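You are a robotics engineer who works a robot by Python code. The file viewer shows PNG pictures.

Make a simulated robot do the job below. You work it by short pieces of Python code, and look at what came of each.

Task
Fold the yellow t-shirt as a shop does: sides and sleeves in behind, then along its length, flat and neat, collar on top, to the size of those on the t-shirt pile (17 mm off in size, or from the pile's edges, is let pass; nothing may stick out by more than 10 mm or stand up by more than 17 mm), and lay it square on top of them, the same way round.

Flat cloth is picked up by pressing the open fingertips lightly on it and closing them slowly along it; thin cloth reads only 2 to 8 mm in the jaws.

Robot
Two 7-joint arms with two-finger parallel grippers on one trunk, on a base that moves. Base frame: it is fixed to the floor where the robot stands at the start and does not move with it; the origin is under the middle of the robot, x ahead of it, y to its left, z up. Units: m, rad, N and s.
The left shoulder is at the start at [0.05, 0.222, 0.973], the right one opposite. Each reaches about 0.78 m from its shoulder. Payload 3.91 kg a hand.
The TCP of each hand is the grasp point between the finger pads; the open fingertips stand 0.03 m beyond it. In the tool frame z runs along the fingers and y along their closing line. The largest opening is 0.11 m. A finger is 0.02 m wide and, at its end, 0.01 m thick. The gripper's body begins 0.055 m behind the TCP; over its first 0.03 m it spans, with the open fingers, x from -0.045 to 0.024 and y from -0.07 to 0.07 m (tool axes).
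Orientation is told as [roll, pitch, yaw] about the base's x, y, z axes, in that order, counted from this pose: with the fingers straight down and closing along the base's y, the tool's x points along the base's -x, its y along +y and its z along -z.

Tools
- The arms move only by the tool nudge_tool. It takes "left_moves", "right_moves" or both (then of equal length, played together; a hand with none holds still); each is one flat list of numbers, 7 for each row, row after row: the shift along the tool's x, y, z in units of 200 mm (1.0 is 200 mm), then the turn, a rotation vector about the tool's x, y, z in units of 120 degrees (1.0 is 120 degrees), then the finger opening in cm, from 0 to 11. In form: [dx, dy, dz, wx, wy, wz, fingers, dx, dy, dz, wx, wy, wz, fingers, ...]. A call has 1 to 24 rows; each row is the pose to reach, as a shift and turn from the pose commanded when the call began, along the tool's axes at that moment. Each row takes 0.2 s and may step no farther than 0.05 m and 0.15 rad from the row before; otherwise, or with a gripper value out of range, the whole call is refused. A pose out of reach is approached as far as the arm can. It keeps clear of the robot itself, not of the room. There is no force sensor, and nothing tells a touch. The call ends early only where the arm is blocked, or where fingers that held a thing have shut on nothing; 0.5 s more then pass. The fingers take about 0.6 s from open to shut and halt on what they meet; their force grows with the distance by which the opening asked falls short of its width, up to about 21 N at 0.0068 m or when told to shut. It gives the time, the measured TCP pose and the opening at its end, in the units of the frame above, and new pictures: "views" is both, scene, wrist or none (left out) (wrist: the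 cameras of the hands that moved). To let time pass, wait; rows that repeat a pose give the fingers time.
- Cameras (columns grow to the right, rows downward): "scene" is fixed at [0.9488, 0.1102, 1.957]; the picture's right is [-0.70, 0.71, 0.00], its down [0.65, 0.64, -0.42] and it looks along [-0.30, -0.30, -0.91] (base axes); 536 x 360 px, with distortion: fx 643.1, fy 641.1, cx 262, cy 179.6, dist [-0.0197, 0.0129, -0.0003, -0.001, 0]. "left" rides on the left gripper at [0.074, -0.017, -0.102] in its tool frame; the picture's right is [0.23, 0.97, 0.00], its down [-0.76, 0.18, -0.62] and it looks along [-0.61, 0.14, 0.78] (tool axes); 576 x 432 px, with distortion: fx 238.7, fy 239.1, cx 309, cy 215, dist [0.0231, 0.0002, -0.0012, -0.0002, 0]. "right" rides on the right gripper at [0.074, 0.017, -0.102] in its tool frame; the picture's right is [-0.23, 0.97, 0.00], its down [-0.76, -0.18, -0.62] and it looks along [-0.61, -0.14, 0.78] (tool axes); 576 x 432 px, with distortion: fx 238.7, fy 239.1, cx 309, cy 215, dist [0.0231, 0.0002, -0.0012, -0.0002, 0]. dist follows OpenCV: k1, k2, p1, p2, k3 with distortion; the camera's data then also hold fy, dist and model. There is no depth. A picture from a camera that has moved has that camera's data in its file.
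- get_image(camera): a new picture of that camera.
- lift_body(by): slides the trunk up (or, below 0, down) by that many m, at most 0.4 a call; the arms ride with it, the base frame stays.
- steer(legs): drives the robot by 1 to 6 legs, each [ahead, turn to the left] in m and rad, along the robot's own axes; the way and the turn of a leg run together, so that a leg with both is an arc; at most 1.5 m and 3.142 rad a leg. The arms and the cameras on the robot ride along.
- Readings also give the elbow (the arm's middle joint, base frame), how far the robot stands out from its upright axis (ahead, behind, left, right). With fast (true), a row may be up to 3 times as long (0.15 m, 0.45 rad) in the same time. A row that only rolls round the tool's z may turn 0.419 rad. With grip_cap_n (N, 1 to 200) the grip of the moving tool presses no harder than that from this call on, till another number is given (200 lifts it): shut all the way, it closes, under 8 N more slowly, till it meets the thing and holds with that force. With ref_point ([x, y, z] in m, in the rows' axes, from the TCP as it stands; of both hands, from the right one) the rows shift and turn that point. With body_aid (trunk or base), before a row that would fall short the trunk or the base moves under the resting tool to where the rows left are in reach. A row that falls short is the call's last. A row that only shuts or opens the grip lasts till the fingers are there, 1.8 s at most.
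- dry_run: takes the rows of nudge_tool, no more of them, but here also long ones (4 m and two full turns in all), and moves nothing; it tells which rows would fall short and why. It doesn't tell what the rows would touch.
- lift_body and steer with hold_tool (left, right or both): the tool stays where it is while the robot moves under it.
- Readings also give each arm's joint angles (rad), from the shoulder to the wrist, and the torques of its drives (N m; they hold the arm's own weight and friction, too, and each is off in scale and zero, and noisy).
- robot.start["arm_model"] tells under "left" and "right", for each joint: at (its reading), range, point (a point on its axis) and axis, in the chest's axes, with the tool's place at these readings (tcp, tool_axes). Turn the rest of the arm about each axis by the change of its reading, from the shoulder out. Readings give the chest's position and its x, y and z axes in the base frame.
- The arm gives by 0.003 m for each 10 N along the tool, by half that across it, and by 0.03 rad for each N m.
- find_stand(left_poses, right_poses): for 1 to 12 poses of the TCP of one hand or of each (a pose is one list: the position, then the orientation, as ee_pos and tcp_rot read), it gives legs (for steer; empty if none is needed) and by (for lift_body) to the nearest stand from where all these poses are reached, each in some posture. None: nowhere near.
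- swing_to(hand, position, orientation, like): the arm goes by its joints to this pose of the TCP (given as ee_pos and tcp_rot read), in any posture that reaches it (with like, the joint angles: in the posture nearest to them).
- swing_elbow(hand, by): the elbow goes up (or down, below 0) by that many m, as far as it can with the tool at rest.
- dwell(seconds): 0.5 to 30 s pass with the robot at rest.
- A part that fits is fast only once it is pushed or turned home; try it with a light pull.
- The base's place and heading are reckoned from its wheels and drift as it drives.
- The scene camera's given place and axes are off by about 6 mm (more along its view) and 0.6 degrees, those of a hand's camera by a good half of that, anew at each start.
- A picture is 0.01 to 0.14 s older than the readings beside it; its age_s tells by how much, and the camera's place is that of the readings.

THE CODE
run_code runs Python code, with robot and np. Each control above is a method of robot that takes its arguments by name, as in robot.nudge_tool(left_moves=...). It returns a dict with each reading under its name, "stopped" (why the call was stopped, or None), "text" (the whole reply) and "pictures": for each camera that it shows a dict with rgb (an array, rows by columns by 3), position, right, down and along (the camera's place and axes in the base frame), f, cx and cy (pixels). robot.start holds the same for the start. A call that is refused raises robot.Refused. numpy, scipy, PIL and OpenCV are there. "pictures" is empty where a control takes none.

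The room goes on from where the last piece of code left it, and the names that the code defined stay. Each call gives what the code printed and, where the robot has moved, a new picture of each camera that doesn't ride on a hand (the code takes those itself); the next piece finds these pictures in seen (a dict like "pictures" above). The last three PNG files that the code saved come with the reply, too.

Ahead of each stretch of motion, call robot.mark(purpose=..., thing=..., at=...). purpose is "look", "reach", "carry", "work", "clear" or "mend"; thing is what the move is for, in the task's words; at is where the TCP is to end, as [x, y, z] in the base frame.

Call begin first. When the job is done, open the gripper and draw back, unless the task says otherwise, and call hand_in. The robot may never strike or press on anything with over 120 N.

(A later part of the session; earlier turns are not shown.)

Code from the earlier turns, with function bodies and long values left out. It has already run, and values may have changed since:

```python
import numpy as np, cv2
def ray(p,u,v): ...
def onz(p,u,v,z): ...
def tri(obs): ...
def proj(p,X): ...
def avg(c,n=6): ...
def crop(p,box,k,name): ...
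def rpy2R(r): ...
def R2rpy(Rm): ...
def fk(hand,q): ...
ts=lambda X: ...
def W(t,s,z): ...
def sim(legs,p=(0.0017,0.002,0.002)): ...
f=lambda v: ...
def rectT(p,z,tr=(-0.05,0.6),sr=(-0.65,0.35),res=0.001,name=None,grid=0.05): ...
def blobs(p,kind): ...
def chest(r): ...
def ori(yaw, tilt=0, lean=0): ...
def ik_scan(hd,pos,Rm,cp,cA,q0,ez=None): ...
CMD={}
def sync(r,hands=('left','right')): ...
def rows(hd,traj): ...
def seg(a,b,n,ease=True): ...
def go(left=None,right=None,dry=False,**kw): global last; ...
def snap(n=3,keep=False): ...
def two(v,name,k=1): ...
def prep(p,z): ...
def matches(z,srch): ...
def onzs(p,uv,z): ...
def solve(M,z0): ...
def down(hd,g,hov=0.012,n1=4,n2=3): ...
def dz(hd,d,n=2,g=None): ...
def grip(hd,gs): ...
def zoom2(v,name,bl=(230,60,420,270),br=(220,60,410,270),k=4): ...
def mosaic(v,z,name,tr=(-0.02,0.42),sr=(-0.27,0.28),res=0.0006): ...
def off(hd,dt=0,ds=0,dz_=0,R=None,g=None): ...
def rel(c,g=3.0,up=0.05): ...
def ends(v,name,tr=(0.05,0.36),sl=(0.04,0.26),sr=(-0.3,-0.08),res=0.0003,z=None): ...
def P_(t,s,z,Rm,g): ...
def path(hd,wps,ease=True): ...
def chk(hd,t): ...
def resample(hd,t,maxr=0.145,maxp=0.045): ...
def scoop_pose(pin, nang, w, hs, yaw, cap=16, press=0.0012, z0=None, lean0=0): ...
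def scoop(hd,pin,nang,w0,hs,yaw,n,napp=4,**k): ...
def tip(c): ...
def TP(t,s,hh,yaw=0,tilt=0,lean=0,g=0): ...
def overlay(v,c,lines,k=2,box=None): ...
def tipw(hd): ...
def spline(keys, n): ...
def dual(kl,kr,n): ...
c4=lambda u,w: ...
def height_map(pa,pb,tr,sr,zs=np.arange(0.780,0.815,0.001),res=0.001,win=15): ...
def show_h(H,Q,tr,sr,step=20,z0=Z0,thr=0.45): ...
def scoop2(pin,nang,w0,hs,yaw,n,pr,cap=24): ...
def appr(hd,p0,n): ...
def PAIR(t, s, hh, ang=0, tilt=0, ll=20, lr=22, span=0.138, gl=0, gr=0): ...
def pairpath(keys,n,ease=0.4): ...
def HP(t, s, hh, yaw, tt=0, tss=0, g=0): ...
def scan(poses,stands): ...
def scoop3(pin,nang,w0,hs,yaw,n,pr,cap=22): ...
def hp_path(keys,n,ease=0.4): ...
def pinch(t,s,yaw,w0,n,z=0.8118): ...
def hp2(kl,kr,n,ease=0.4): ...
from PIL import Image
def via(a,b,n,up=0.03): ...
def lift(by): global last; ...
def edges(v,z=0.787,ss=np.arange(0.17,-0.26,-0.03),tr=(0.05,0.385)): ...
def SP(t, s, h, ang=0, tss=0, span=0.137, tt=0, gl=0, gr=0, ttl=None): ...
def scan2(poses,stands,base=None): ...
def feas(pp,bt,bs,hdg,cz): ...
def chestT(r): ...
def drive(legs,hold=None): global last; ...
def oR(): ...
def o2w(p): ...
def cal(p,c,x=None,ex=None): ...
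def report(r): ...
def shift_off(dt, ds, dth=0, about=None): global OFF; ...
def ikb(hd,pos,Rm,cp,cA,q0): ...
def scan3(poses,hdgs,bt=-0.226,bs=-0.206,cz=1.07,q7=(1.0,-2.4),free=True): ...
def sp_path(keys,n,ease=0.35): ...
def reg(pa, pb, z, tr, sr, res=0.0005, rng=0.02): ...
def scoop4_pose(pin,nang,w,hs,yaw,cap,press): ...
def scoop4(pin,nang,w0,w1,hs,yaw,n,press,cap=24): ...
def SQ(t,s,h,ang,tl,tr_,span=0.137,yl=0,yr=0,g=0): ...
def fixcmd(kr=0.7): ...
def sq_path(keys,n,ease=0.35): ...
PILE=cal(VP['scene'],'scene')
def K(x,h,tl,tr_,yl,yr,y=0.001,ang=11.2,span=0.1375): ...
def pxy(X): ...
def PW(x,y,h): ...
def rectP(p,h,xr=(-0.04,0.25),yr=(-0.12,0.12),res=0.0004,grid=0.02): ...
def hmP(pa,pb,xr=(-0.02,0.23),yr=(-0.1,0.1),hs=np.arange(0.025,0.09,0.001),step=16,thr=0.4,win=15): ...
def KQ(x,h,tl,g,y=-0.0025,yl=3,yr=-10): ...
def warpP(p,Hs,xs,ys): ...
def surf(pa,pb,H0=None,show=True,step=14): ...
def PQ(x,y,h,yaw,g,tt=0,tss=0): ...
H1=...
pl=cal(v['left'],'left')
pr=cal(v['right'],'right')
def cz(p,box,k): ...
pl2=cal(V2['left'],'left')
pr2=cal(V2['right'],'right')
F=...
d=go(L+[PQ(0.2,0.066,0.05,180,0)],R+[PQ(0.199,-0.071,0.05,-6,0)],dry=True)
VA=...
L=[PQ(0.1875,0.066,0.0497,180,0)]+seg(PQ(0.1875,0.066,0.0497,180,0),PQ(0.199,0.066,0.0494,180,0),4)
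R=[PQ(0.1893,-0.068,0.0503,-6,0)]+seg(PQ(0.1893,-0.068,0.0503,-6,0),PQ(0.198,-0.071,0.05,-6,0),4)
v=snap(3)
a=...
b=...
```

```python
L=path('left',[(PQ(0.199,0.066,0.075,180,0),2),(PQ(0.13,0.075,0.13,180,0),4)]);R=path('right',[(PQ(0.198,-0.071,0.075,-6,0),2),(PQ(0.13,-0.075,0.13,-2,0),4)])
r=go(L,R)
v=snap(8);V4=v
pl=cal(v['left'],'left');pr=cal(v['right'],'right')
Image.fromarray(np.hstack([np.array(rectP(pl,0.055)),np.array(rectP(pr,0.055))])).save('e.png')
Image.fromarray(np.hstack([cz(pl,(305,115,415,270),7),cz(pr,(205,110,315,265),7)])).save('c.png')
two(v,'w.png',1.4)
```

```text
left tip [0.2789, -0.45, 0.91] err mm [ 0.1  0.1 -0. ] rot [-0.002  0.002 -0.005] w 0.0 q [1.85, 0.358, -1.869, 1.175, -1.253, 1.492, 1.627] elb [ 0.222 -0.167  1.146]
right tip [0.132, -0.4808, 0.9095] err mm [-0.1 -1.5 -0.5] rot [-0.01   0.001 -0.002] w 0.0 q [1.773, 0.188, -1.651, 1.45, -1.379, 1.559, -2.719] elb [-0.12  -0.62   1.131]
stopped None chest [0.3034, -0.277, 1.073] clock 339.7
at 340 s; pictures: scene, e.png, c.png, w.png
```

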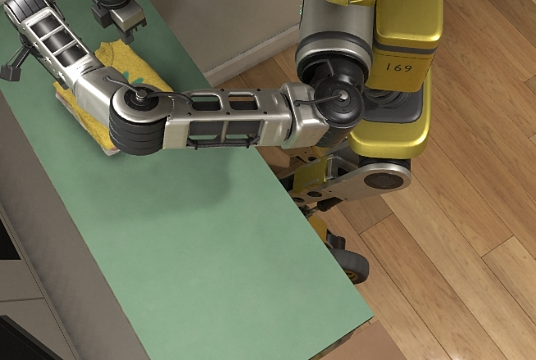

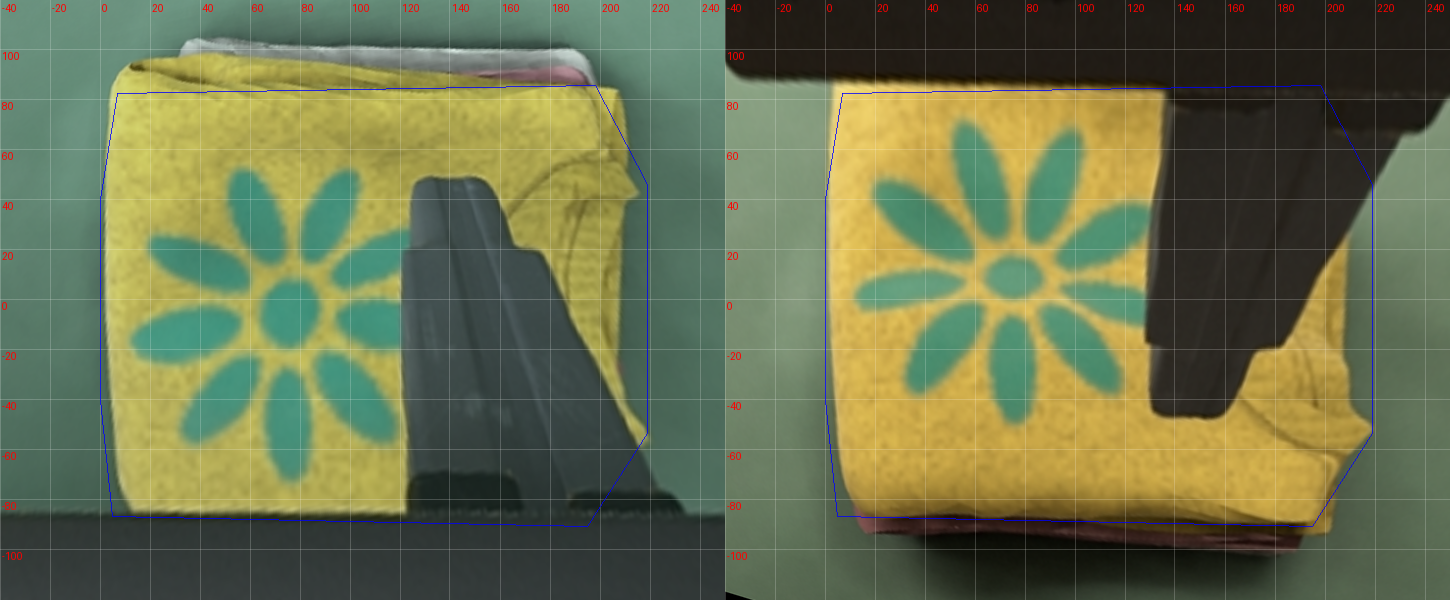

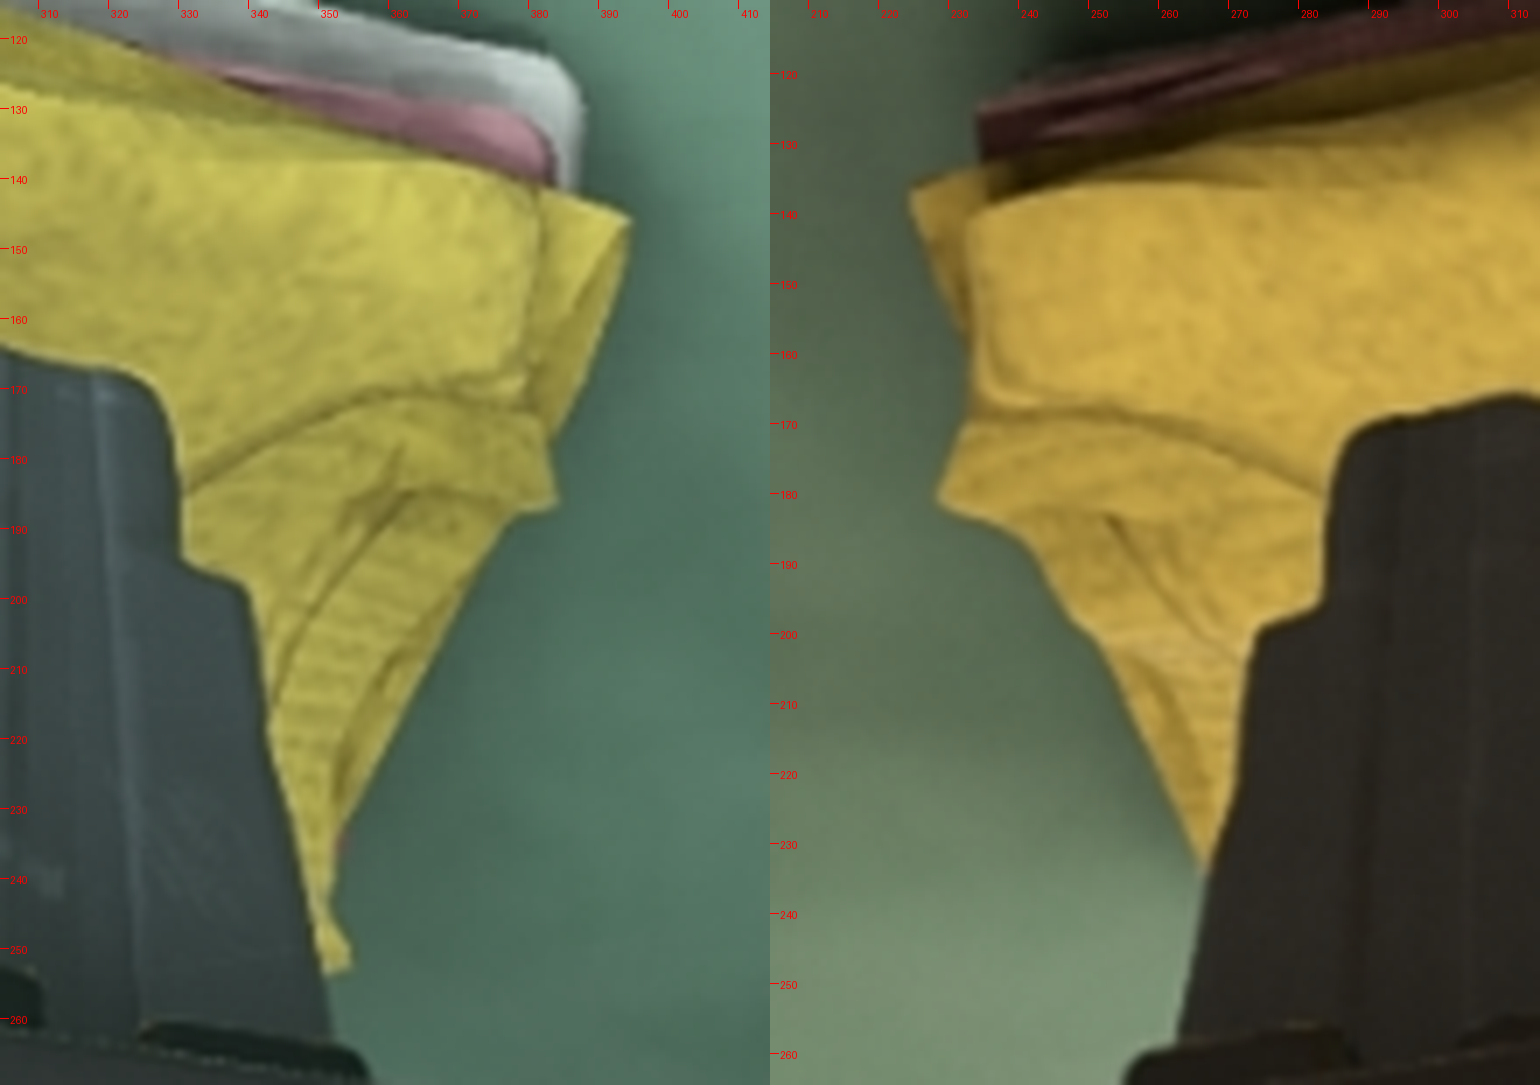

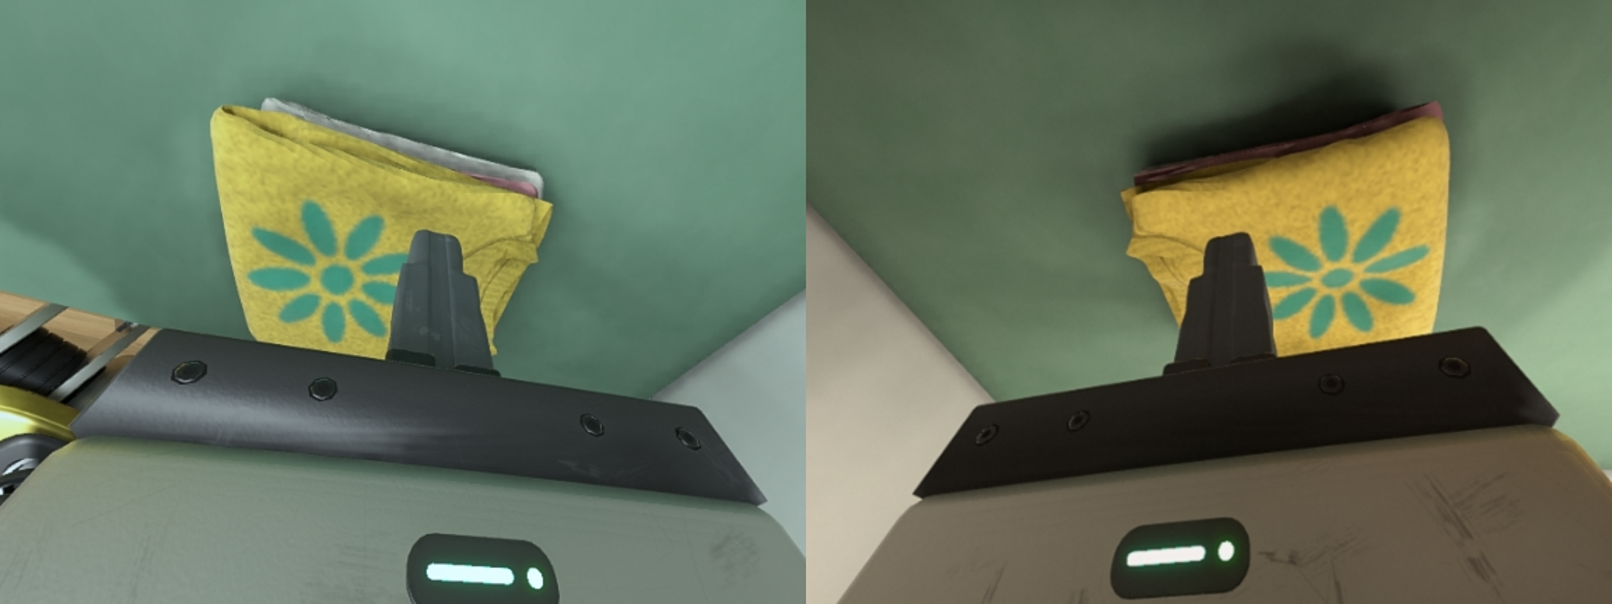

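```python
L=path('left',[(PQ(0.19,0.072,0.075,180,0),4),(PQ(0.19,0.072,0.0492,180,0),4),(PQ(0.2035,0.073,0.0486,180,0),4)])
R=path('right',[(PQ(0.194,-0.072,0.075,-6,0),4),(PQ(0.194,-0.072,0.0496,-6,0),4),(PQ(0.199,-0.0755,0.0493,-6,0),4)])
d=go(L,R,dry=True)
if 'every row' in d['text']:
    r=go(L,R)
    vb=snap(3)
    zoom2(vb,'z.png',(220,90,420,270),(210,90,410,270),4)
    L=path('left',[(PQ(0.2035,0.073,0.075,180,0),2),(PQ(0.1,0.085,0.165,180,2.0),5)]);R=path('right',[(PQ(0.199,-0.0755,0.075,-6,0),2),(PQ(0.1,-0.085,0.165,-2,2.0),5)])
    r=go(L,R)
    v=snap(8);V5=v
    pl=cal(v['left'],'left');pr=cal(v['right'],'right')
    Image.fromarray(np.hstack([np.array(rectP(pl,0.054)),np.array(rectP(pr,0.054))])).save('e.png')
    Image.fromarray(np.hstack([cz(pl,(325,115,435,270),7),cz(pr,(185,110,295,265),7)])).save('c.png')
```

```text
every row is in reach
left tip [0.2904, -0.5224, 0.8297] err mm [-0.6  0.1  1.1] rot [ 0.002  0.002 -0.005] w 0.0 q [1.618, 0.01, -1.881, 0.585, -1.283, 1.443, 1.41] elb [ 0.175 -0.26   1.081]
right tip [0.1447, -0.5483, 0.8297] err mm [-0.3 -1.3  0.4] rot [-0.003 -0.002 -0.005] w 0.0 q [1.623, 0.246, -1.733, 1.306, -1.485, 1.44, -2.848] elb [-0.128 -0.635  1.085]
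stopped None chest [0.3031, -0.2766, 1.073] clock 342.5
left tip [0.2826, -0.4189, 0.9441] err mm [-0.2 -0.2 -0.9] rot [-0.003  0.002 -0.005] w 0.0198 q [1.939, 0.456, -1.876, 1.278, -1.216, 1.536, 1.627] elb [ 0.225 -0.135  1.166]
right tip [0.1158, -0.4523, 0.9442] err mm [-0.4 -0.4 -0.8] rot [-0.007  0.    -0.002] w 0.02 q [1.84, 0.178, -1.604, 1.524, -1.314, 1.602, -2.627] elb [-0.122 -0.615  1.151]
stopped None chest [0.3034, -0.2771, 1.0729] clock 345.4
at 345 s; pictures: scene, z.png, e.png, c.png
```

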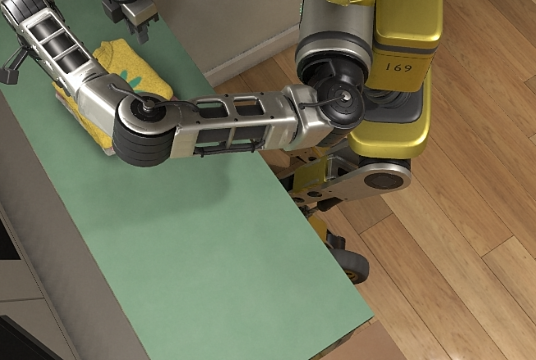

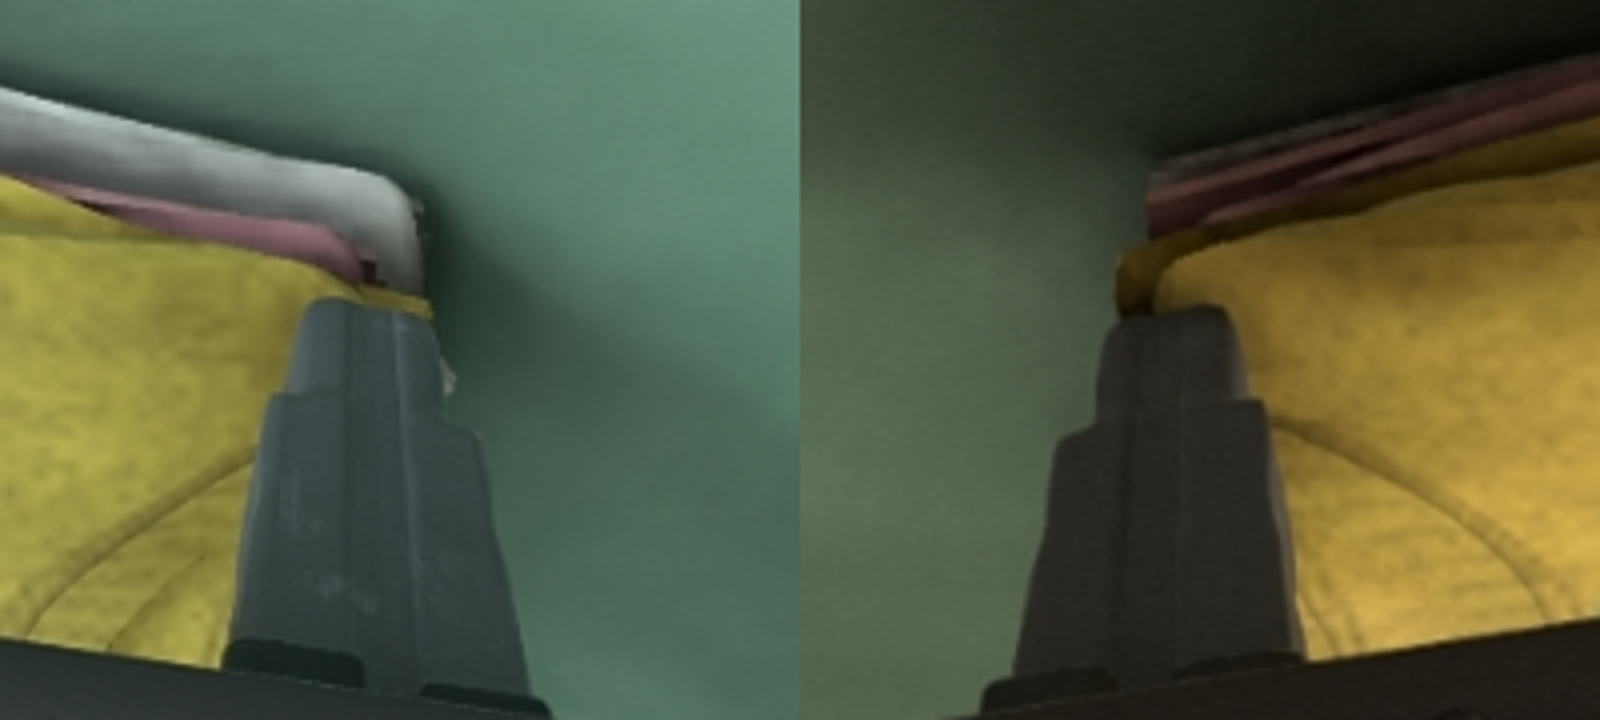

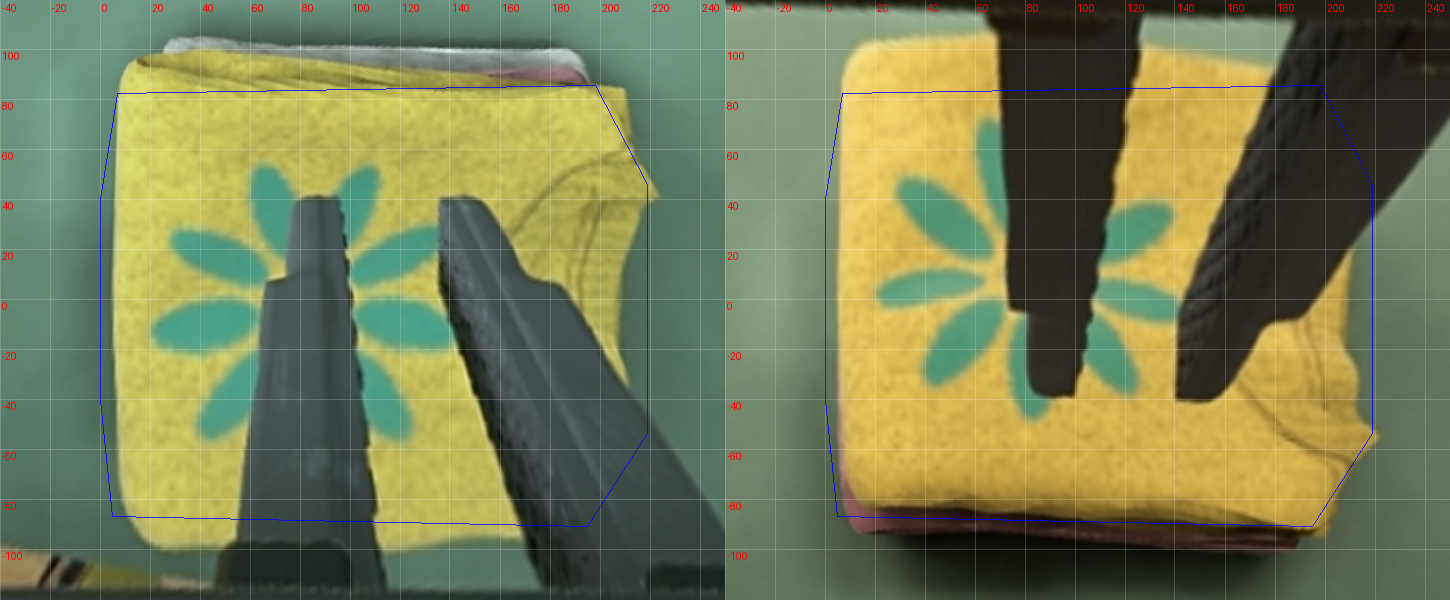

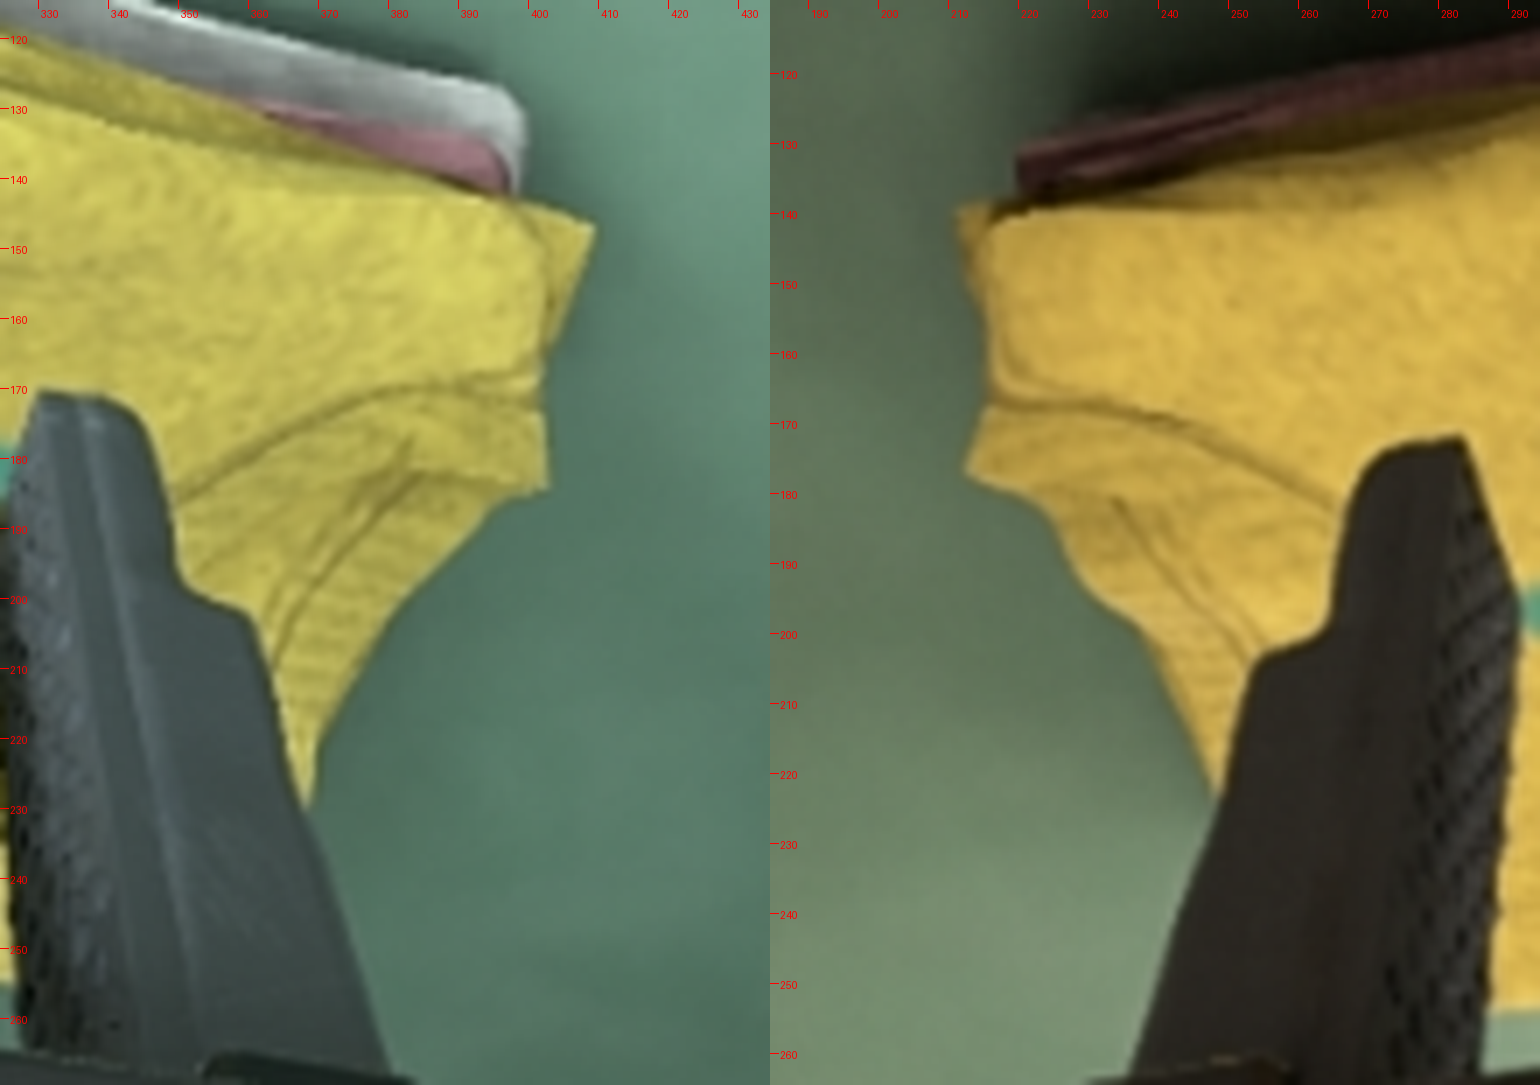

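```python
ps=cal(v['scene'],'scene')
Image.fromarray(np.hstack([np.array(rectP(ps,0.052)),np.array(rectP(PILE,0.03))])).save('e.png')
Hs,Q,xs,ys=surf(pl,pr,H1)
two(v,'w.png',1.4)
Image.fromarray(np.vstack([cz(pl,(165,75,415,165),6),cz(pr,(205,70,455,160),6)])).save('c.png')
```

```text
y\x     4   18   32   46   60   74   88  102  116  130  144  158  172  186  200  214
  86   57   64   70   73   74    .   68   68  72?   75   74   74   74    .    .    .
  72   59   65   68   70    .    .    .    .  69?  67?   65  67?    .    .    .    .
  58   59   65   68   69   68    .    .    .    .    .   62  73?   83   82    .    .
  44   59   65   68   69   67    .    .    .   34    .   63   72   75  79?    .    .
  30   59   66   68   67   64    .    .   31   35    .    .   70    .    .    .  44?
  16   59   66   65   63   62   64    .    .    .  58?    .    .    .    .   52   51
   2   59   64   64   64   64   62    .  64?   61   59    .    .    .    .   57   52
 -12   58   64   67   69   69    .    .   67   64   62   51    .    .   55   54   53
 -26   56   65   69   70    .    .    .   70   66  64?    .    .    .    .   57   56
 -40   54   66   69   70   69    .    .  70?   67    .    .    .    .    .    .    .
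 -54   54   67   69   70    .    .    .  83?   68   65    .    .    .    .    .    .
 -68   51   66   70   70   60    .    .    .  69?   67   65    .    .    .    .    .
 -82   53   66   67   67   66    .    .   65   67   67   65   62  59?    .    .    .
at 345 s; pictures: e.png, w.png, c.png
```

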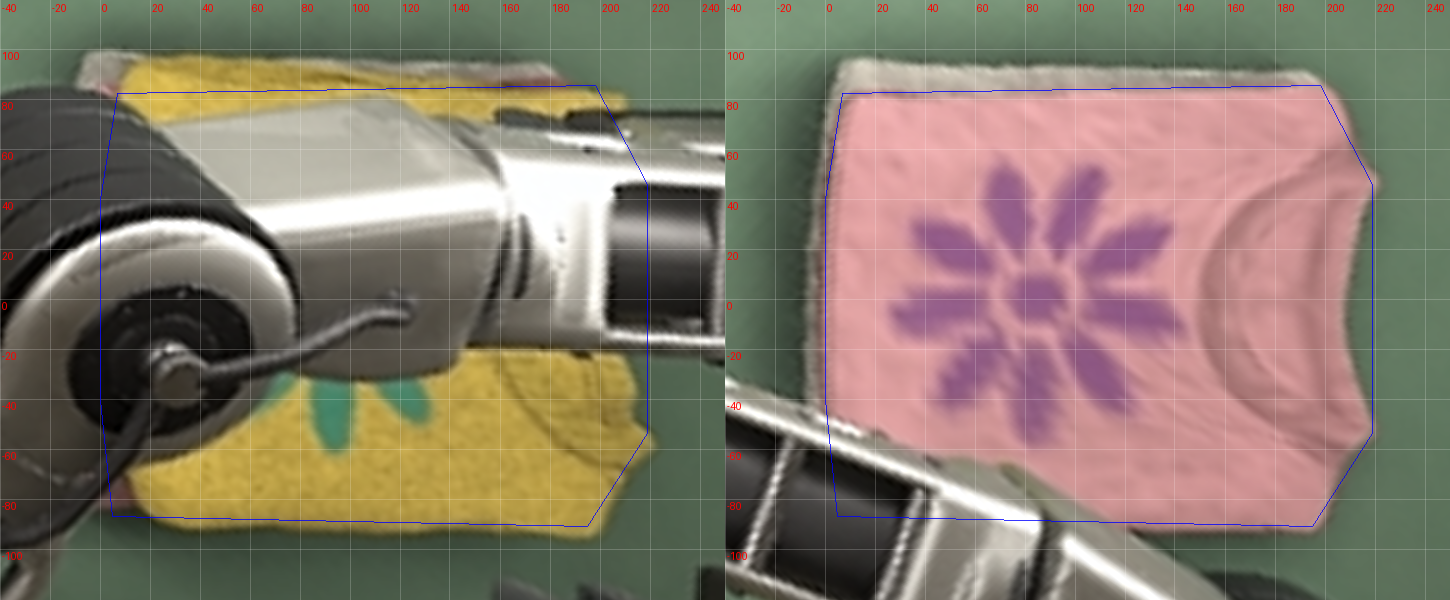

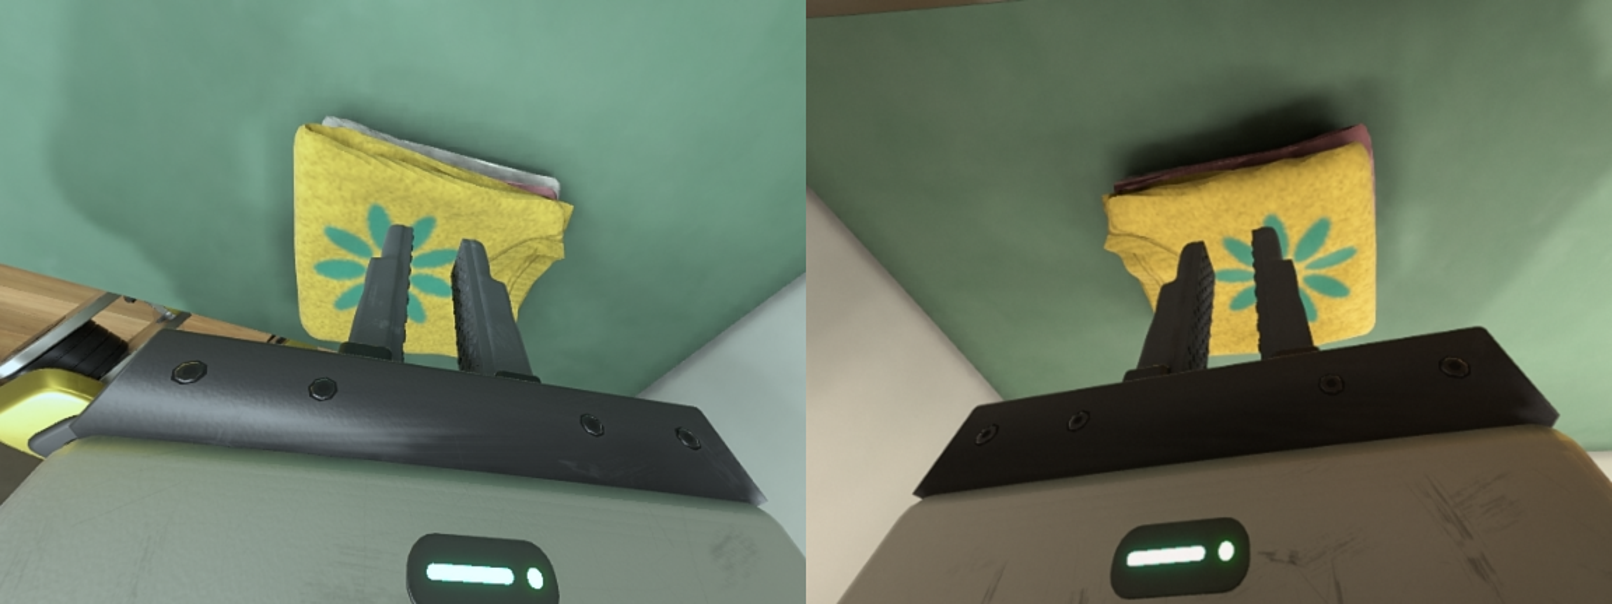

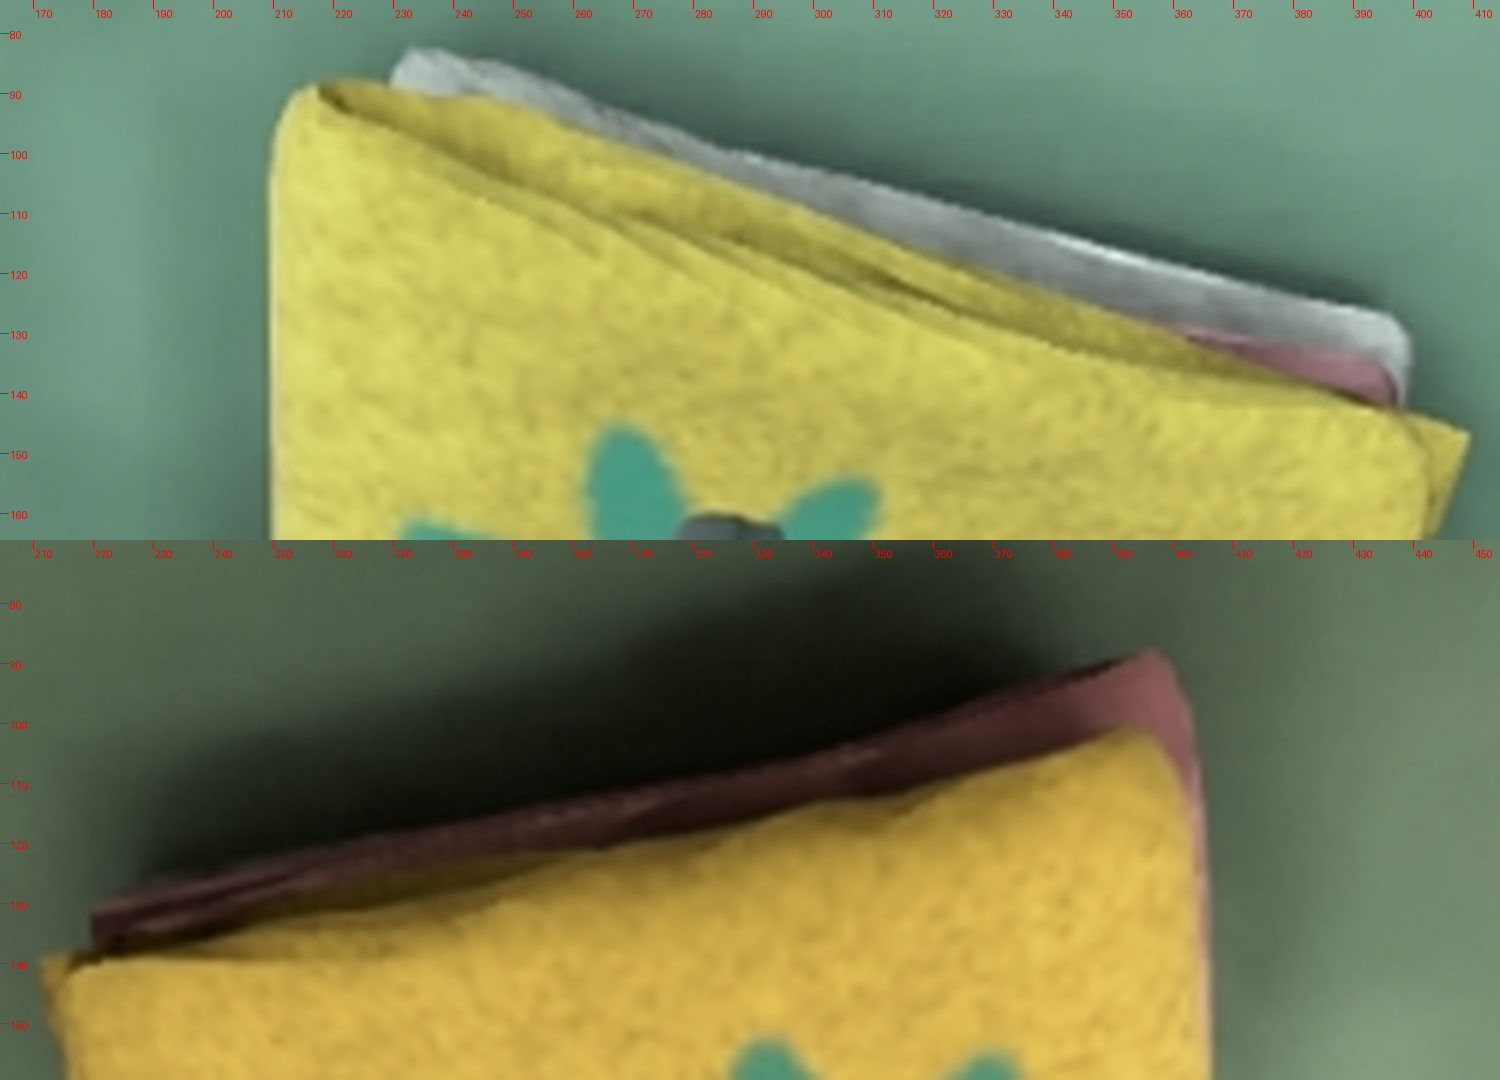

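```python
gl=HP(0.2,-0.1,0.26,160,0,0,6.0);gr=HP(-0.02,-0.53,0.26,-15,0,0,6.0)
robot.mark(purpose='clear',thing='folded yellow t-shirt on the pile',at=list(map(float,gl[0])))
L=seg(CMD['left'],gl,11);R=seg(CMD['right'],gr,11)
print(chk('left',L),chk('right',R))
d=go(L,R,dry=True)
if 'every row' in d['text']:
    r=go(L,R)
    v=snap(8);V6=v
    ps=cal(v['scene'],'scene');pl=cal(v['left'],'left');pr=cal(v['right'],'right')
    Image.fromarray(np.hstack([np.array(rectP(ps,0.056)),np.array(rectP(PILE,0.03))])).save('e.png')
    crop(v['scene'],(30,15,210,175),6,'s.png')
    two(v,'w.png',1.4)
    Hs,Q,xs,ys=surf(ps,pr,H1)
```

```text
[0.039 0.062] [0.021 0.048]
every row is in reach
left tip [0.2009, -0.1006, 1.0378] err mm [ 1.  -0.8 -2.2] rot [-0.002  0.006 -0.005] w 0.061 q [2.948, 1.433, -2.292, 2.15, -1.051, 2.012, 1.093] elb [0.153 0.151 1.125]
right tip [-0.0204, -0.5302, 1.0389] err mm [-0.4 -0.  -1.1] rot [-0.003 -0.001 -0.003] w 0.061 q [2.053, 0.663, -1.503, 1.888, -1.091, 1.785, -2.257] elb [-0.258 -0.678  1.188]
stopped None chest [0.3033, -0.2769, 1.0728] clock 348.4
y\x     4   18   32   46   60   74   88  102  116  130  144  158  172  186  200  214
  86   56   62   69   74   72   71   69   70   70  71?    .   45   38   38   34    .
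  72   54   65   69   70   71   71   71   71   70    .    .  43?  41?   40    .    .
  58   53   66   69   70   69   67   67   66   65    .    .    .    .    .    .  50?
  44   53   66   69   69   68   66   64   64   63    .    .  66?  62?    .  37?  49?
  30   53   66   69   68   65   64   62   62   62    .    .   71   73    .   39   47
  16   52   65   65   64   63   62   61   60   60    .    .  76?   75    .   42   55
   2    .    .   58   63   64   64   64   62   61    .    .    .    .    .   46   56
 -12    .  55?    .  62?   68   70   68   67   64  60?  44?   44    .   54   55  44?
 -26    .    .    .   63   72   70   70   70   67    .    .   55    .  63?   62   58
 -40    .   60    .  73?   71   69   70   70   71  73?    .   68    .    .   59   56
 -54    .    .    .   75  73?   71   71   71  71?    .    .    .    .  61?   60   56
 -68    .    .  55?    .  72?   72   72   72  68?    .    .    .    .   60   58   55
 -82  51?   52   54  69?   65   66   70   69   70    .    .    .    .   58   55   53
at 348 s; pictures: scene, e.png, s.png, w.png
```

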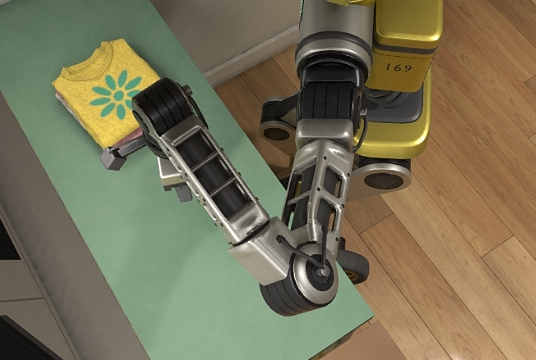

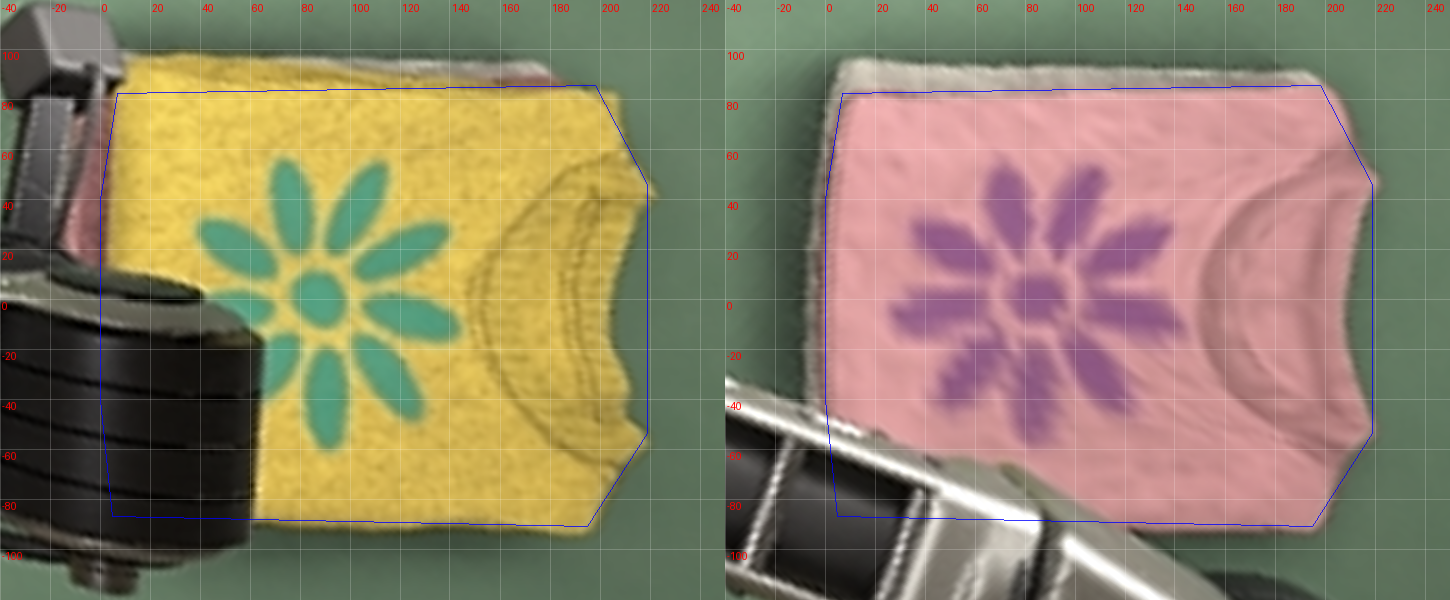

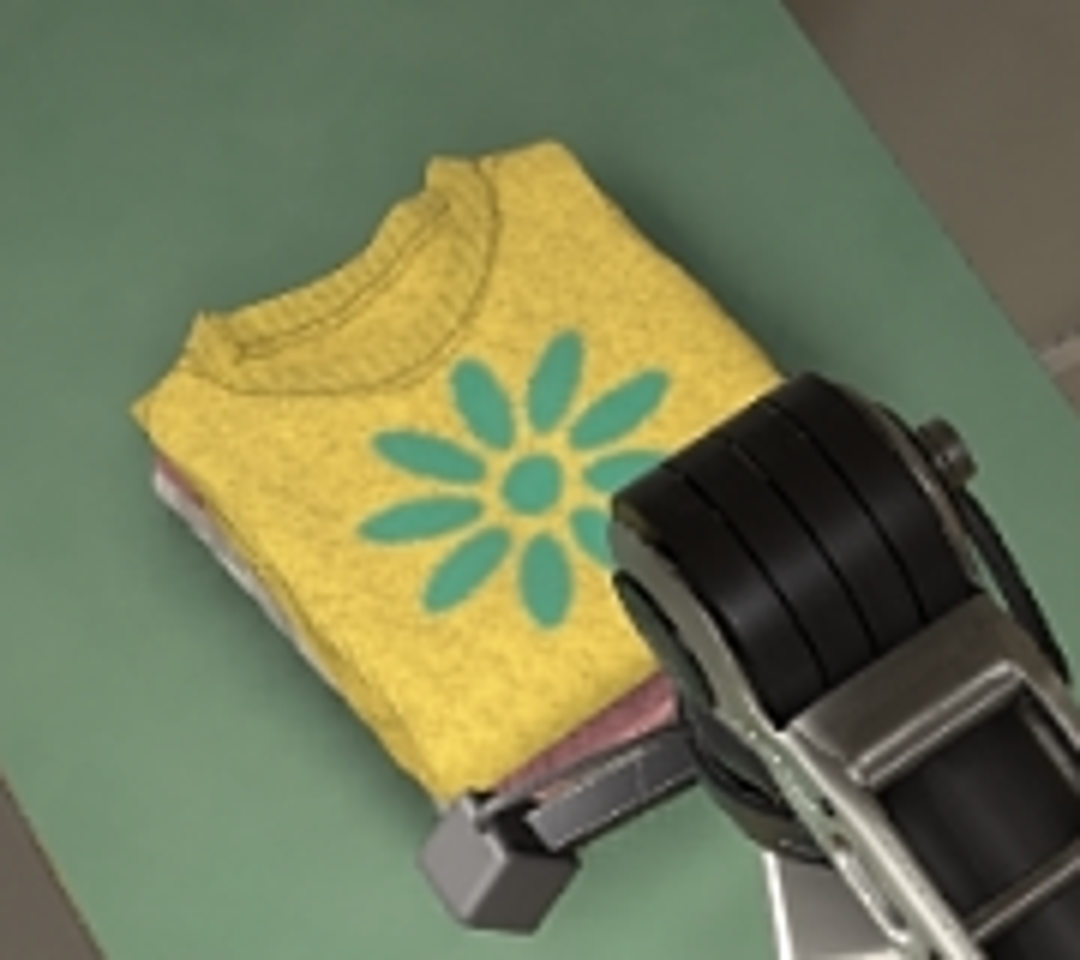

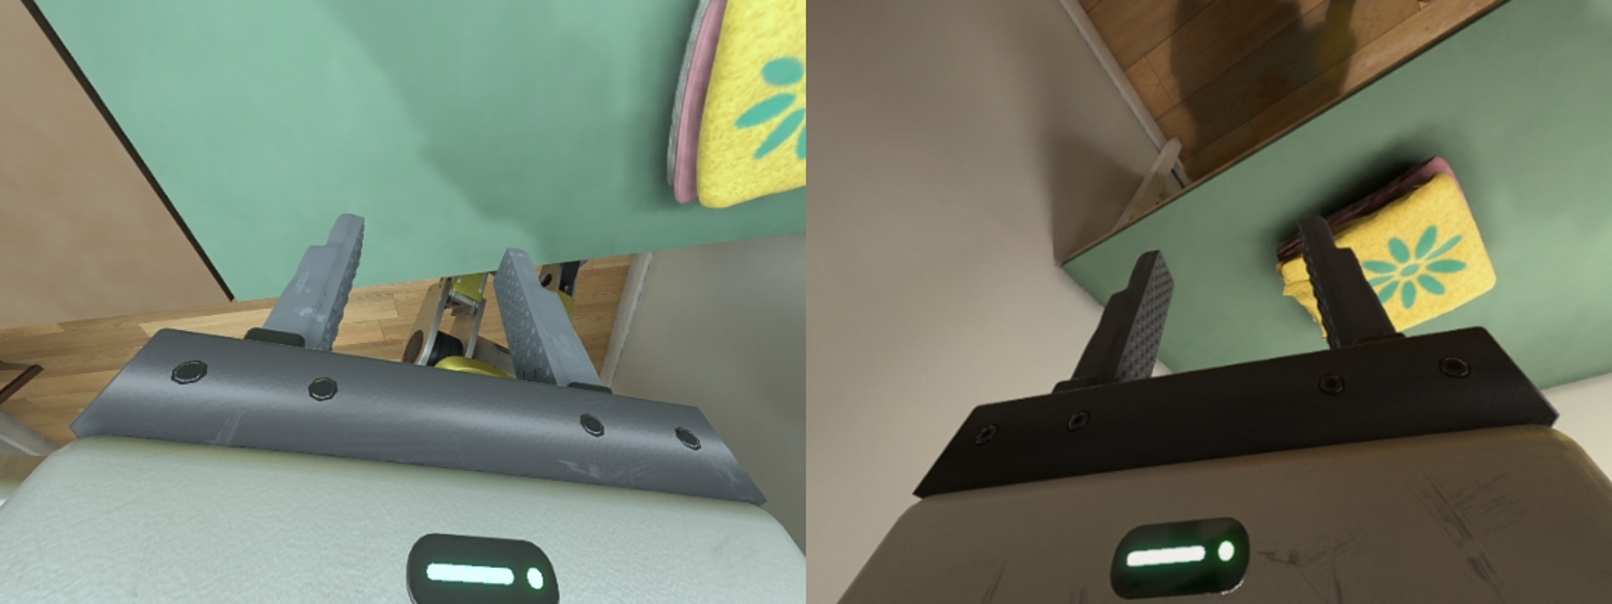

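Request:
hand_in()

```text
Handed in.
```

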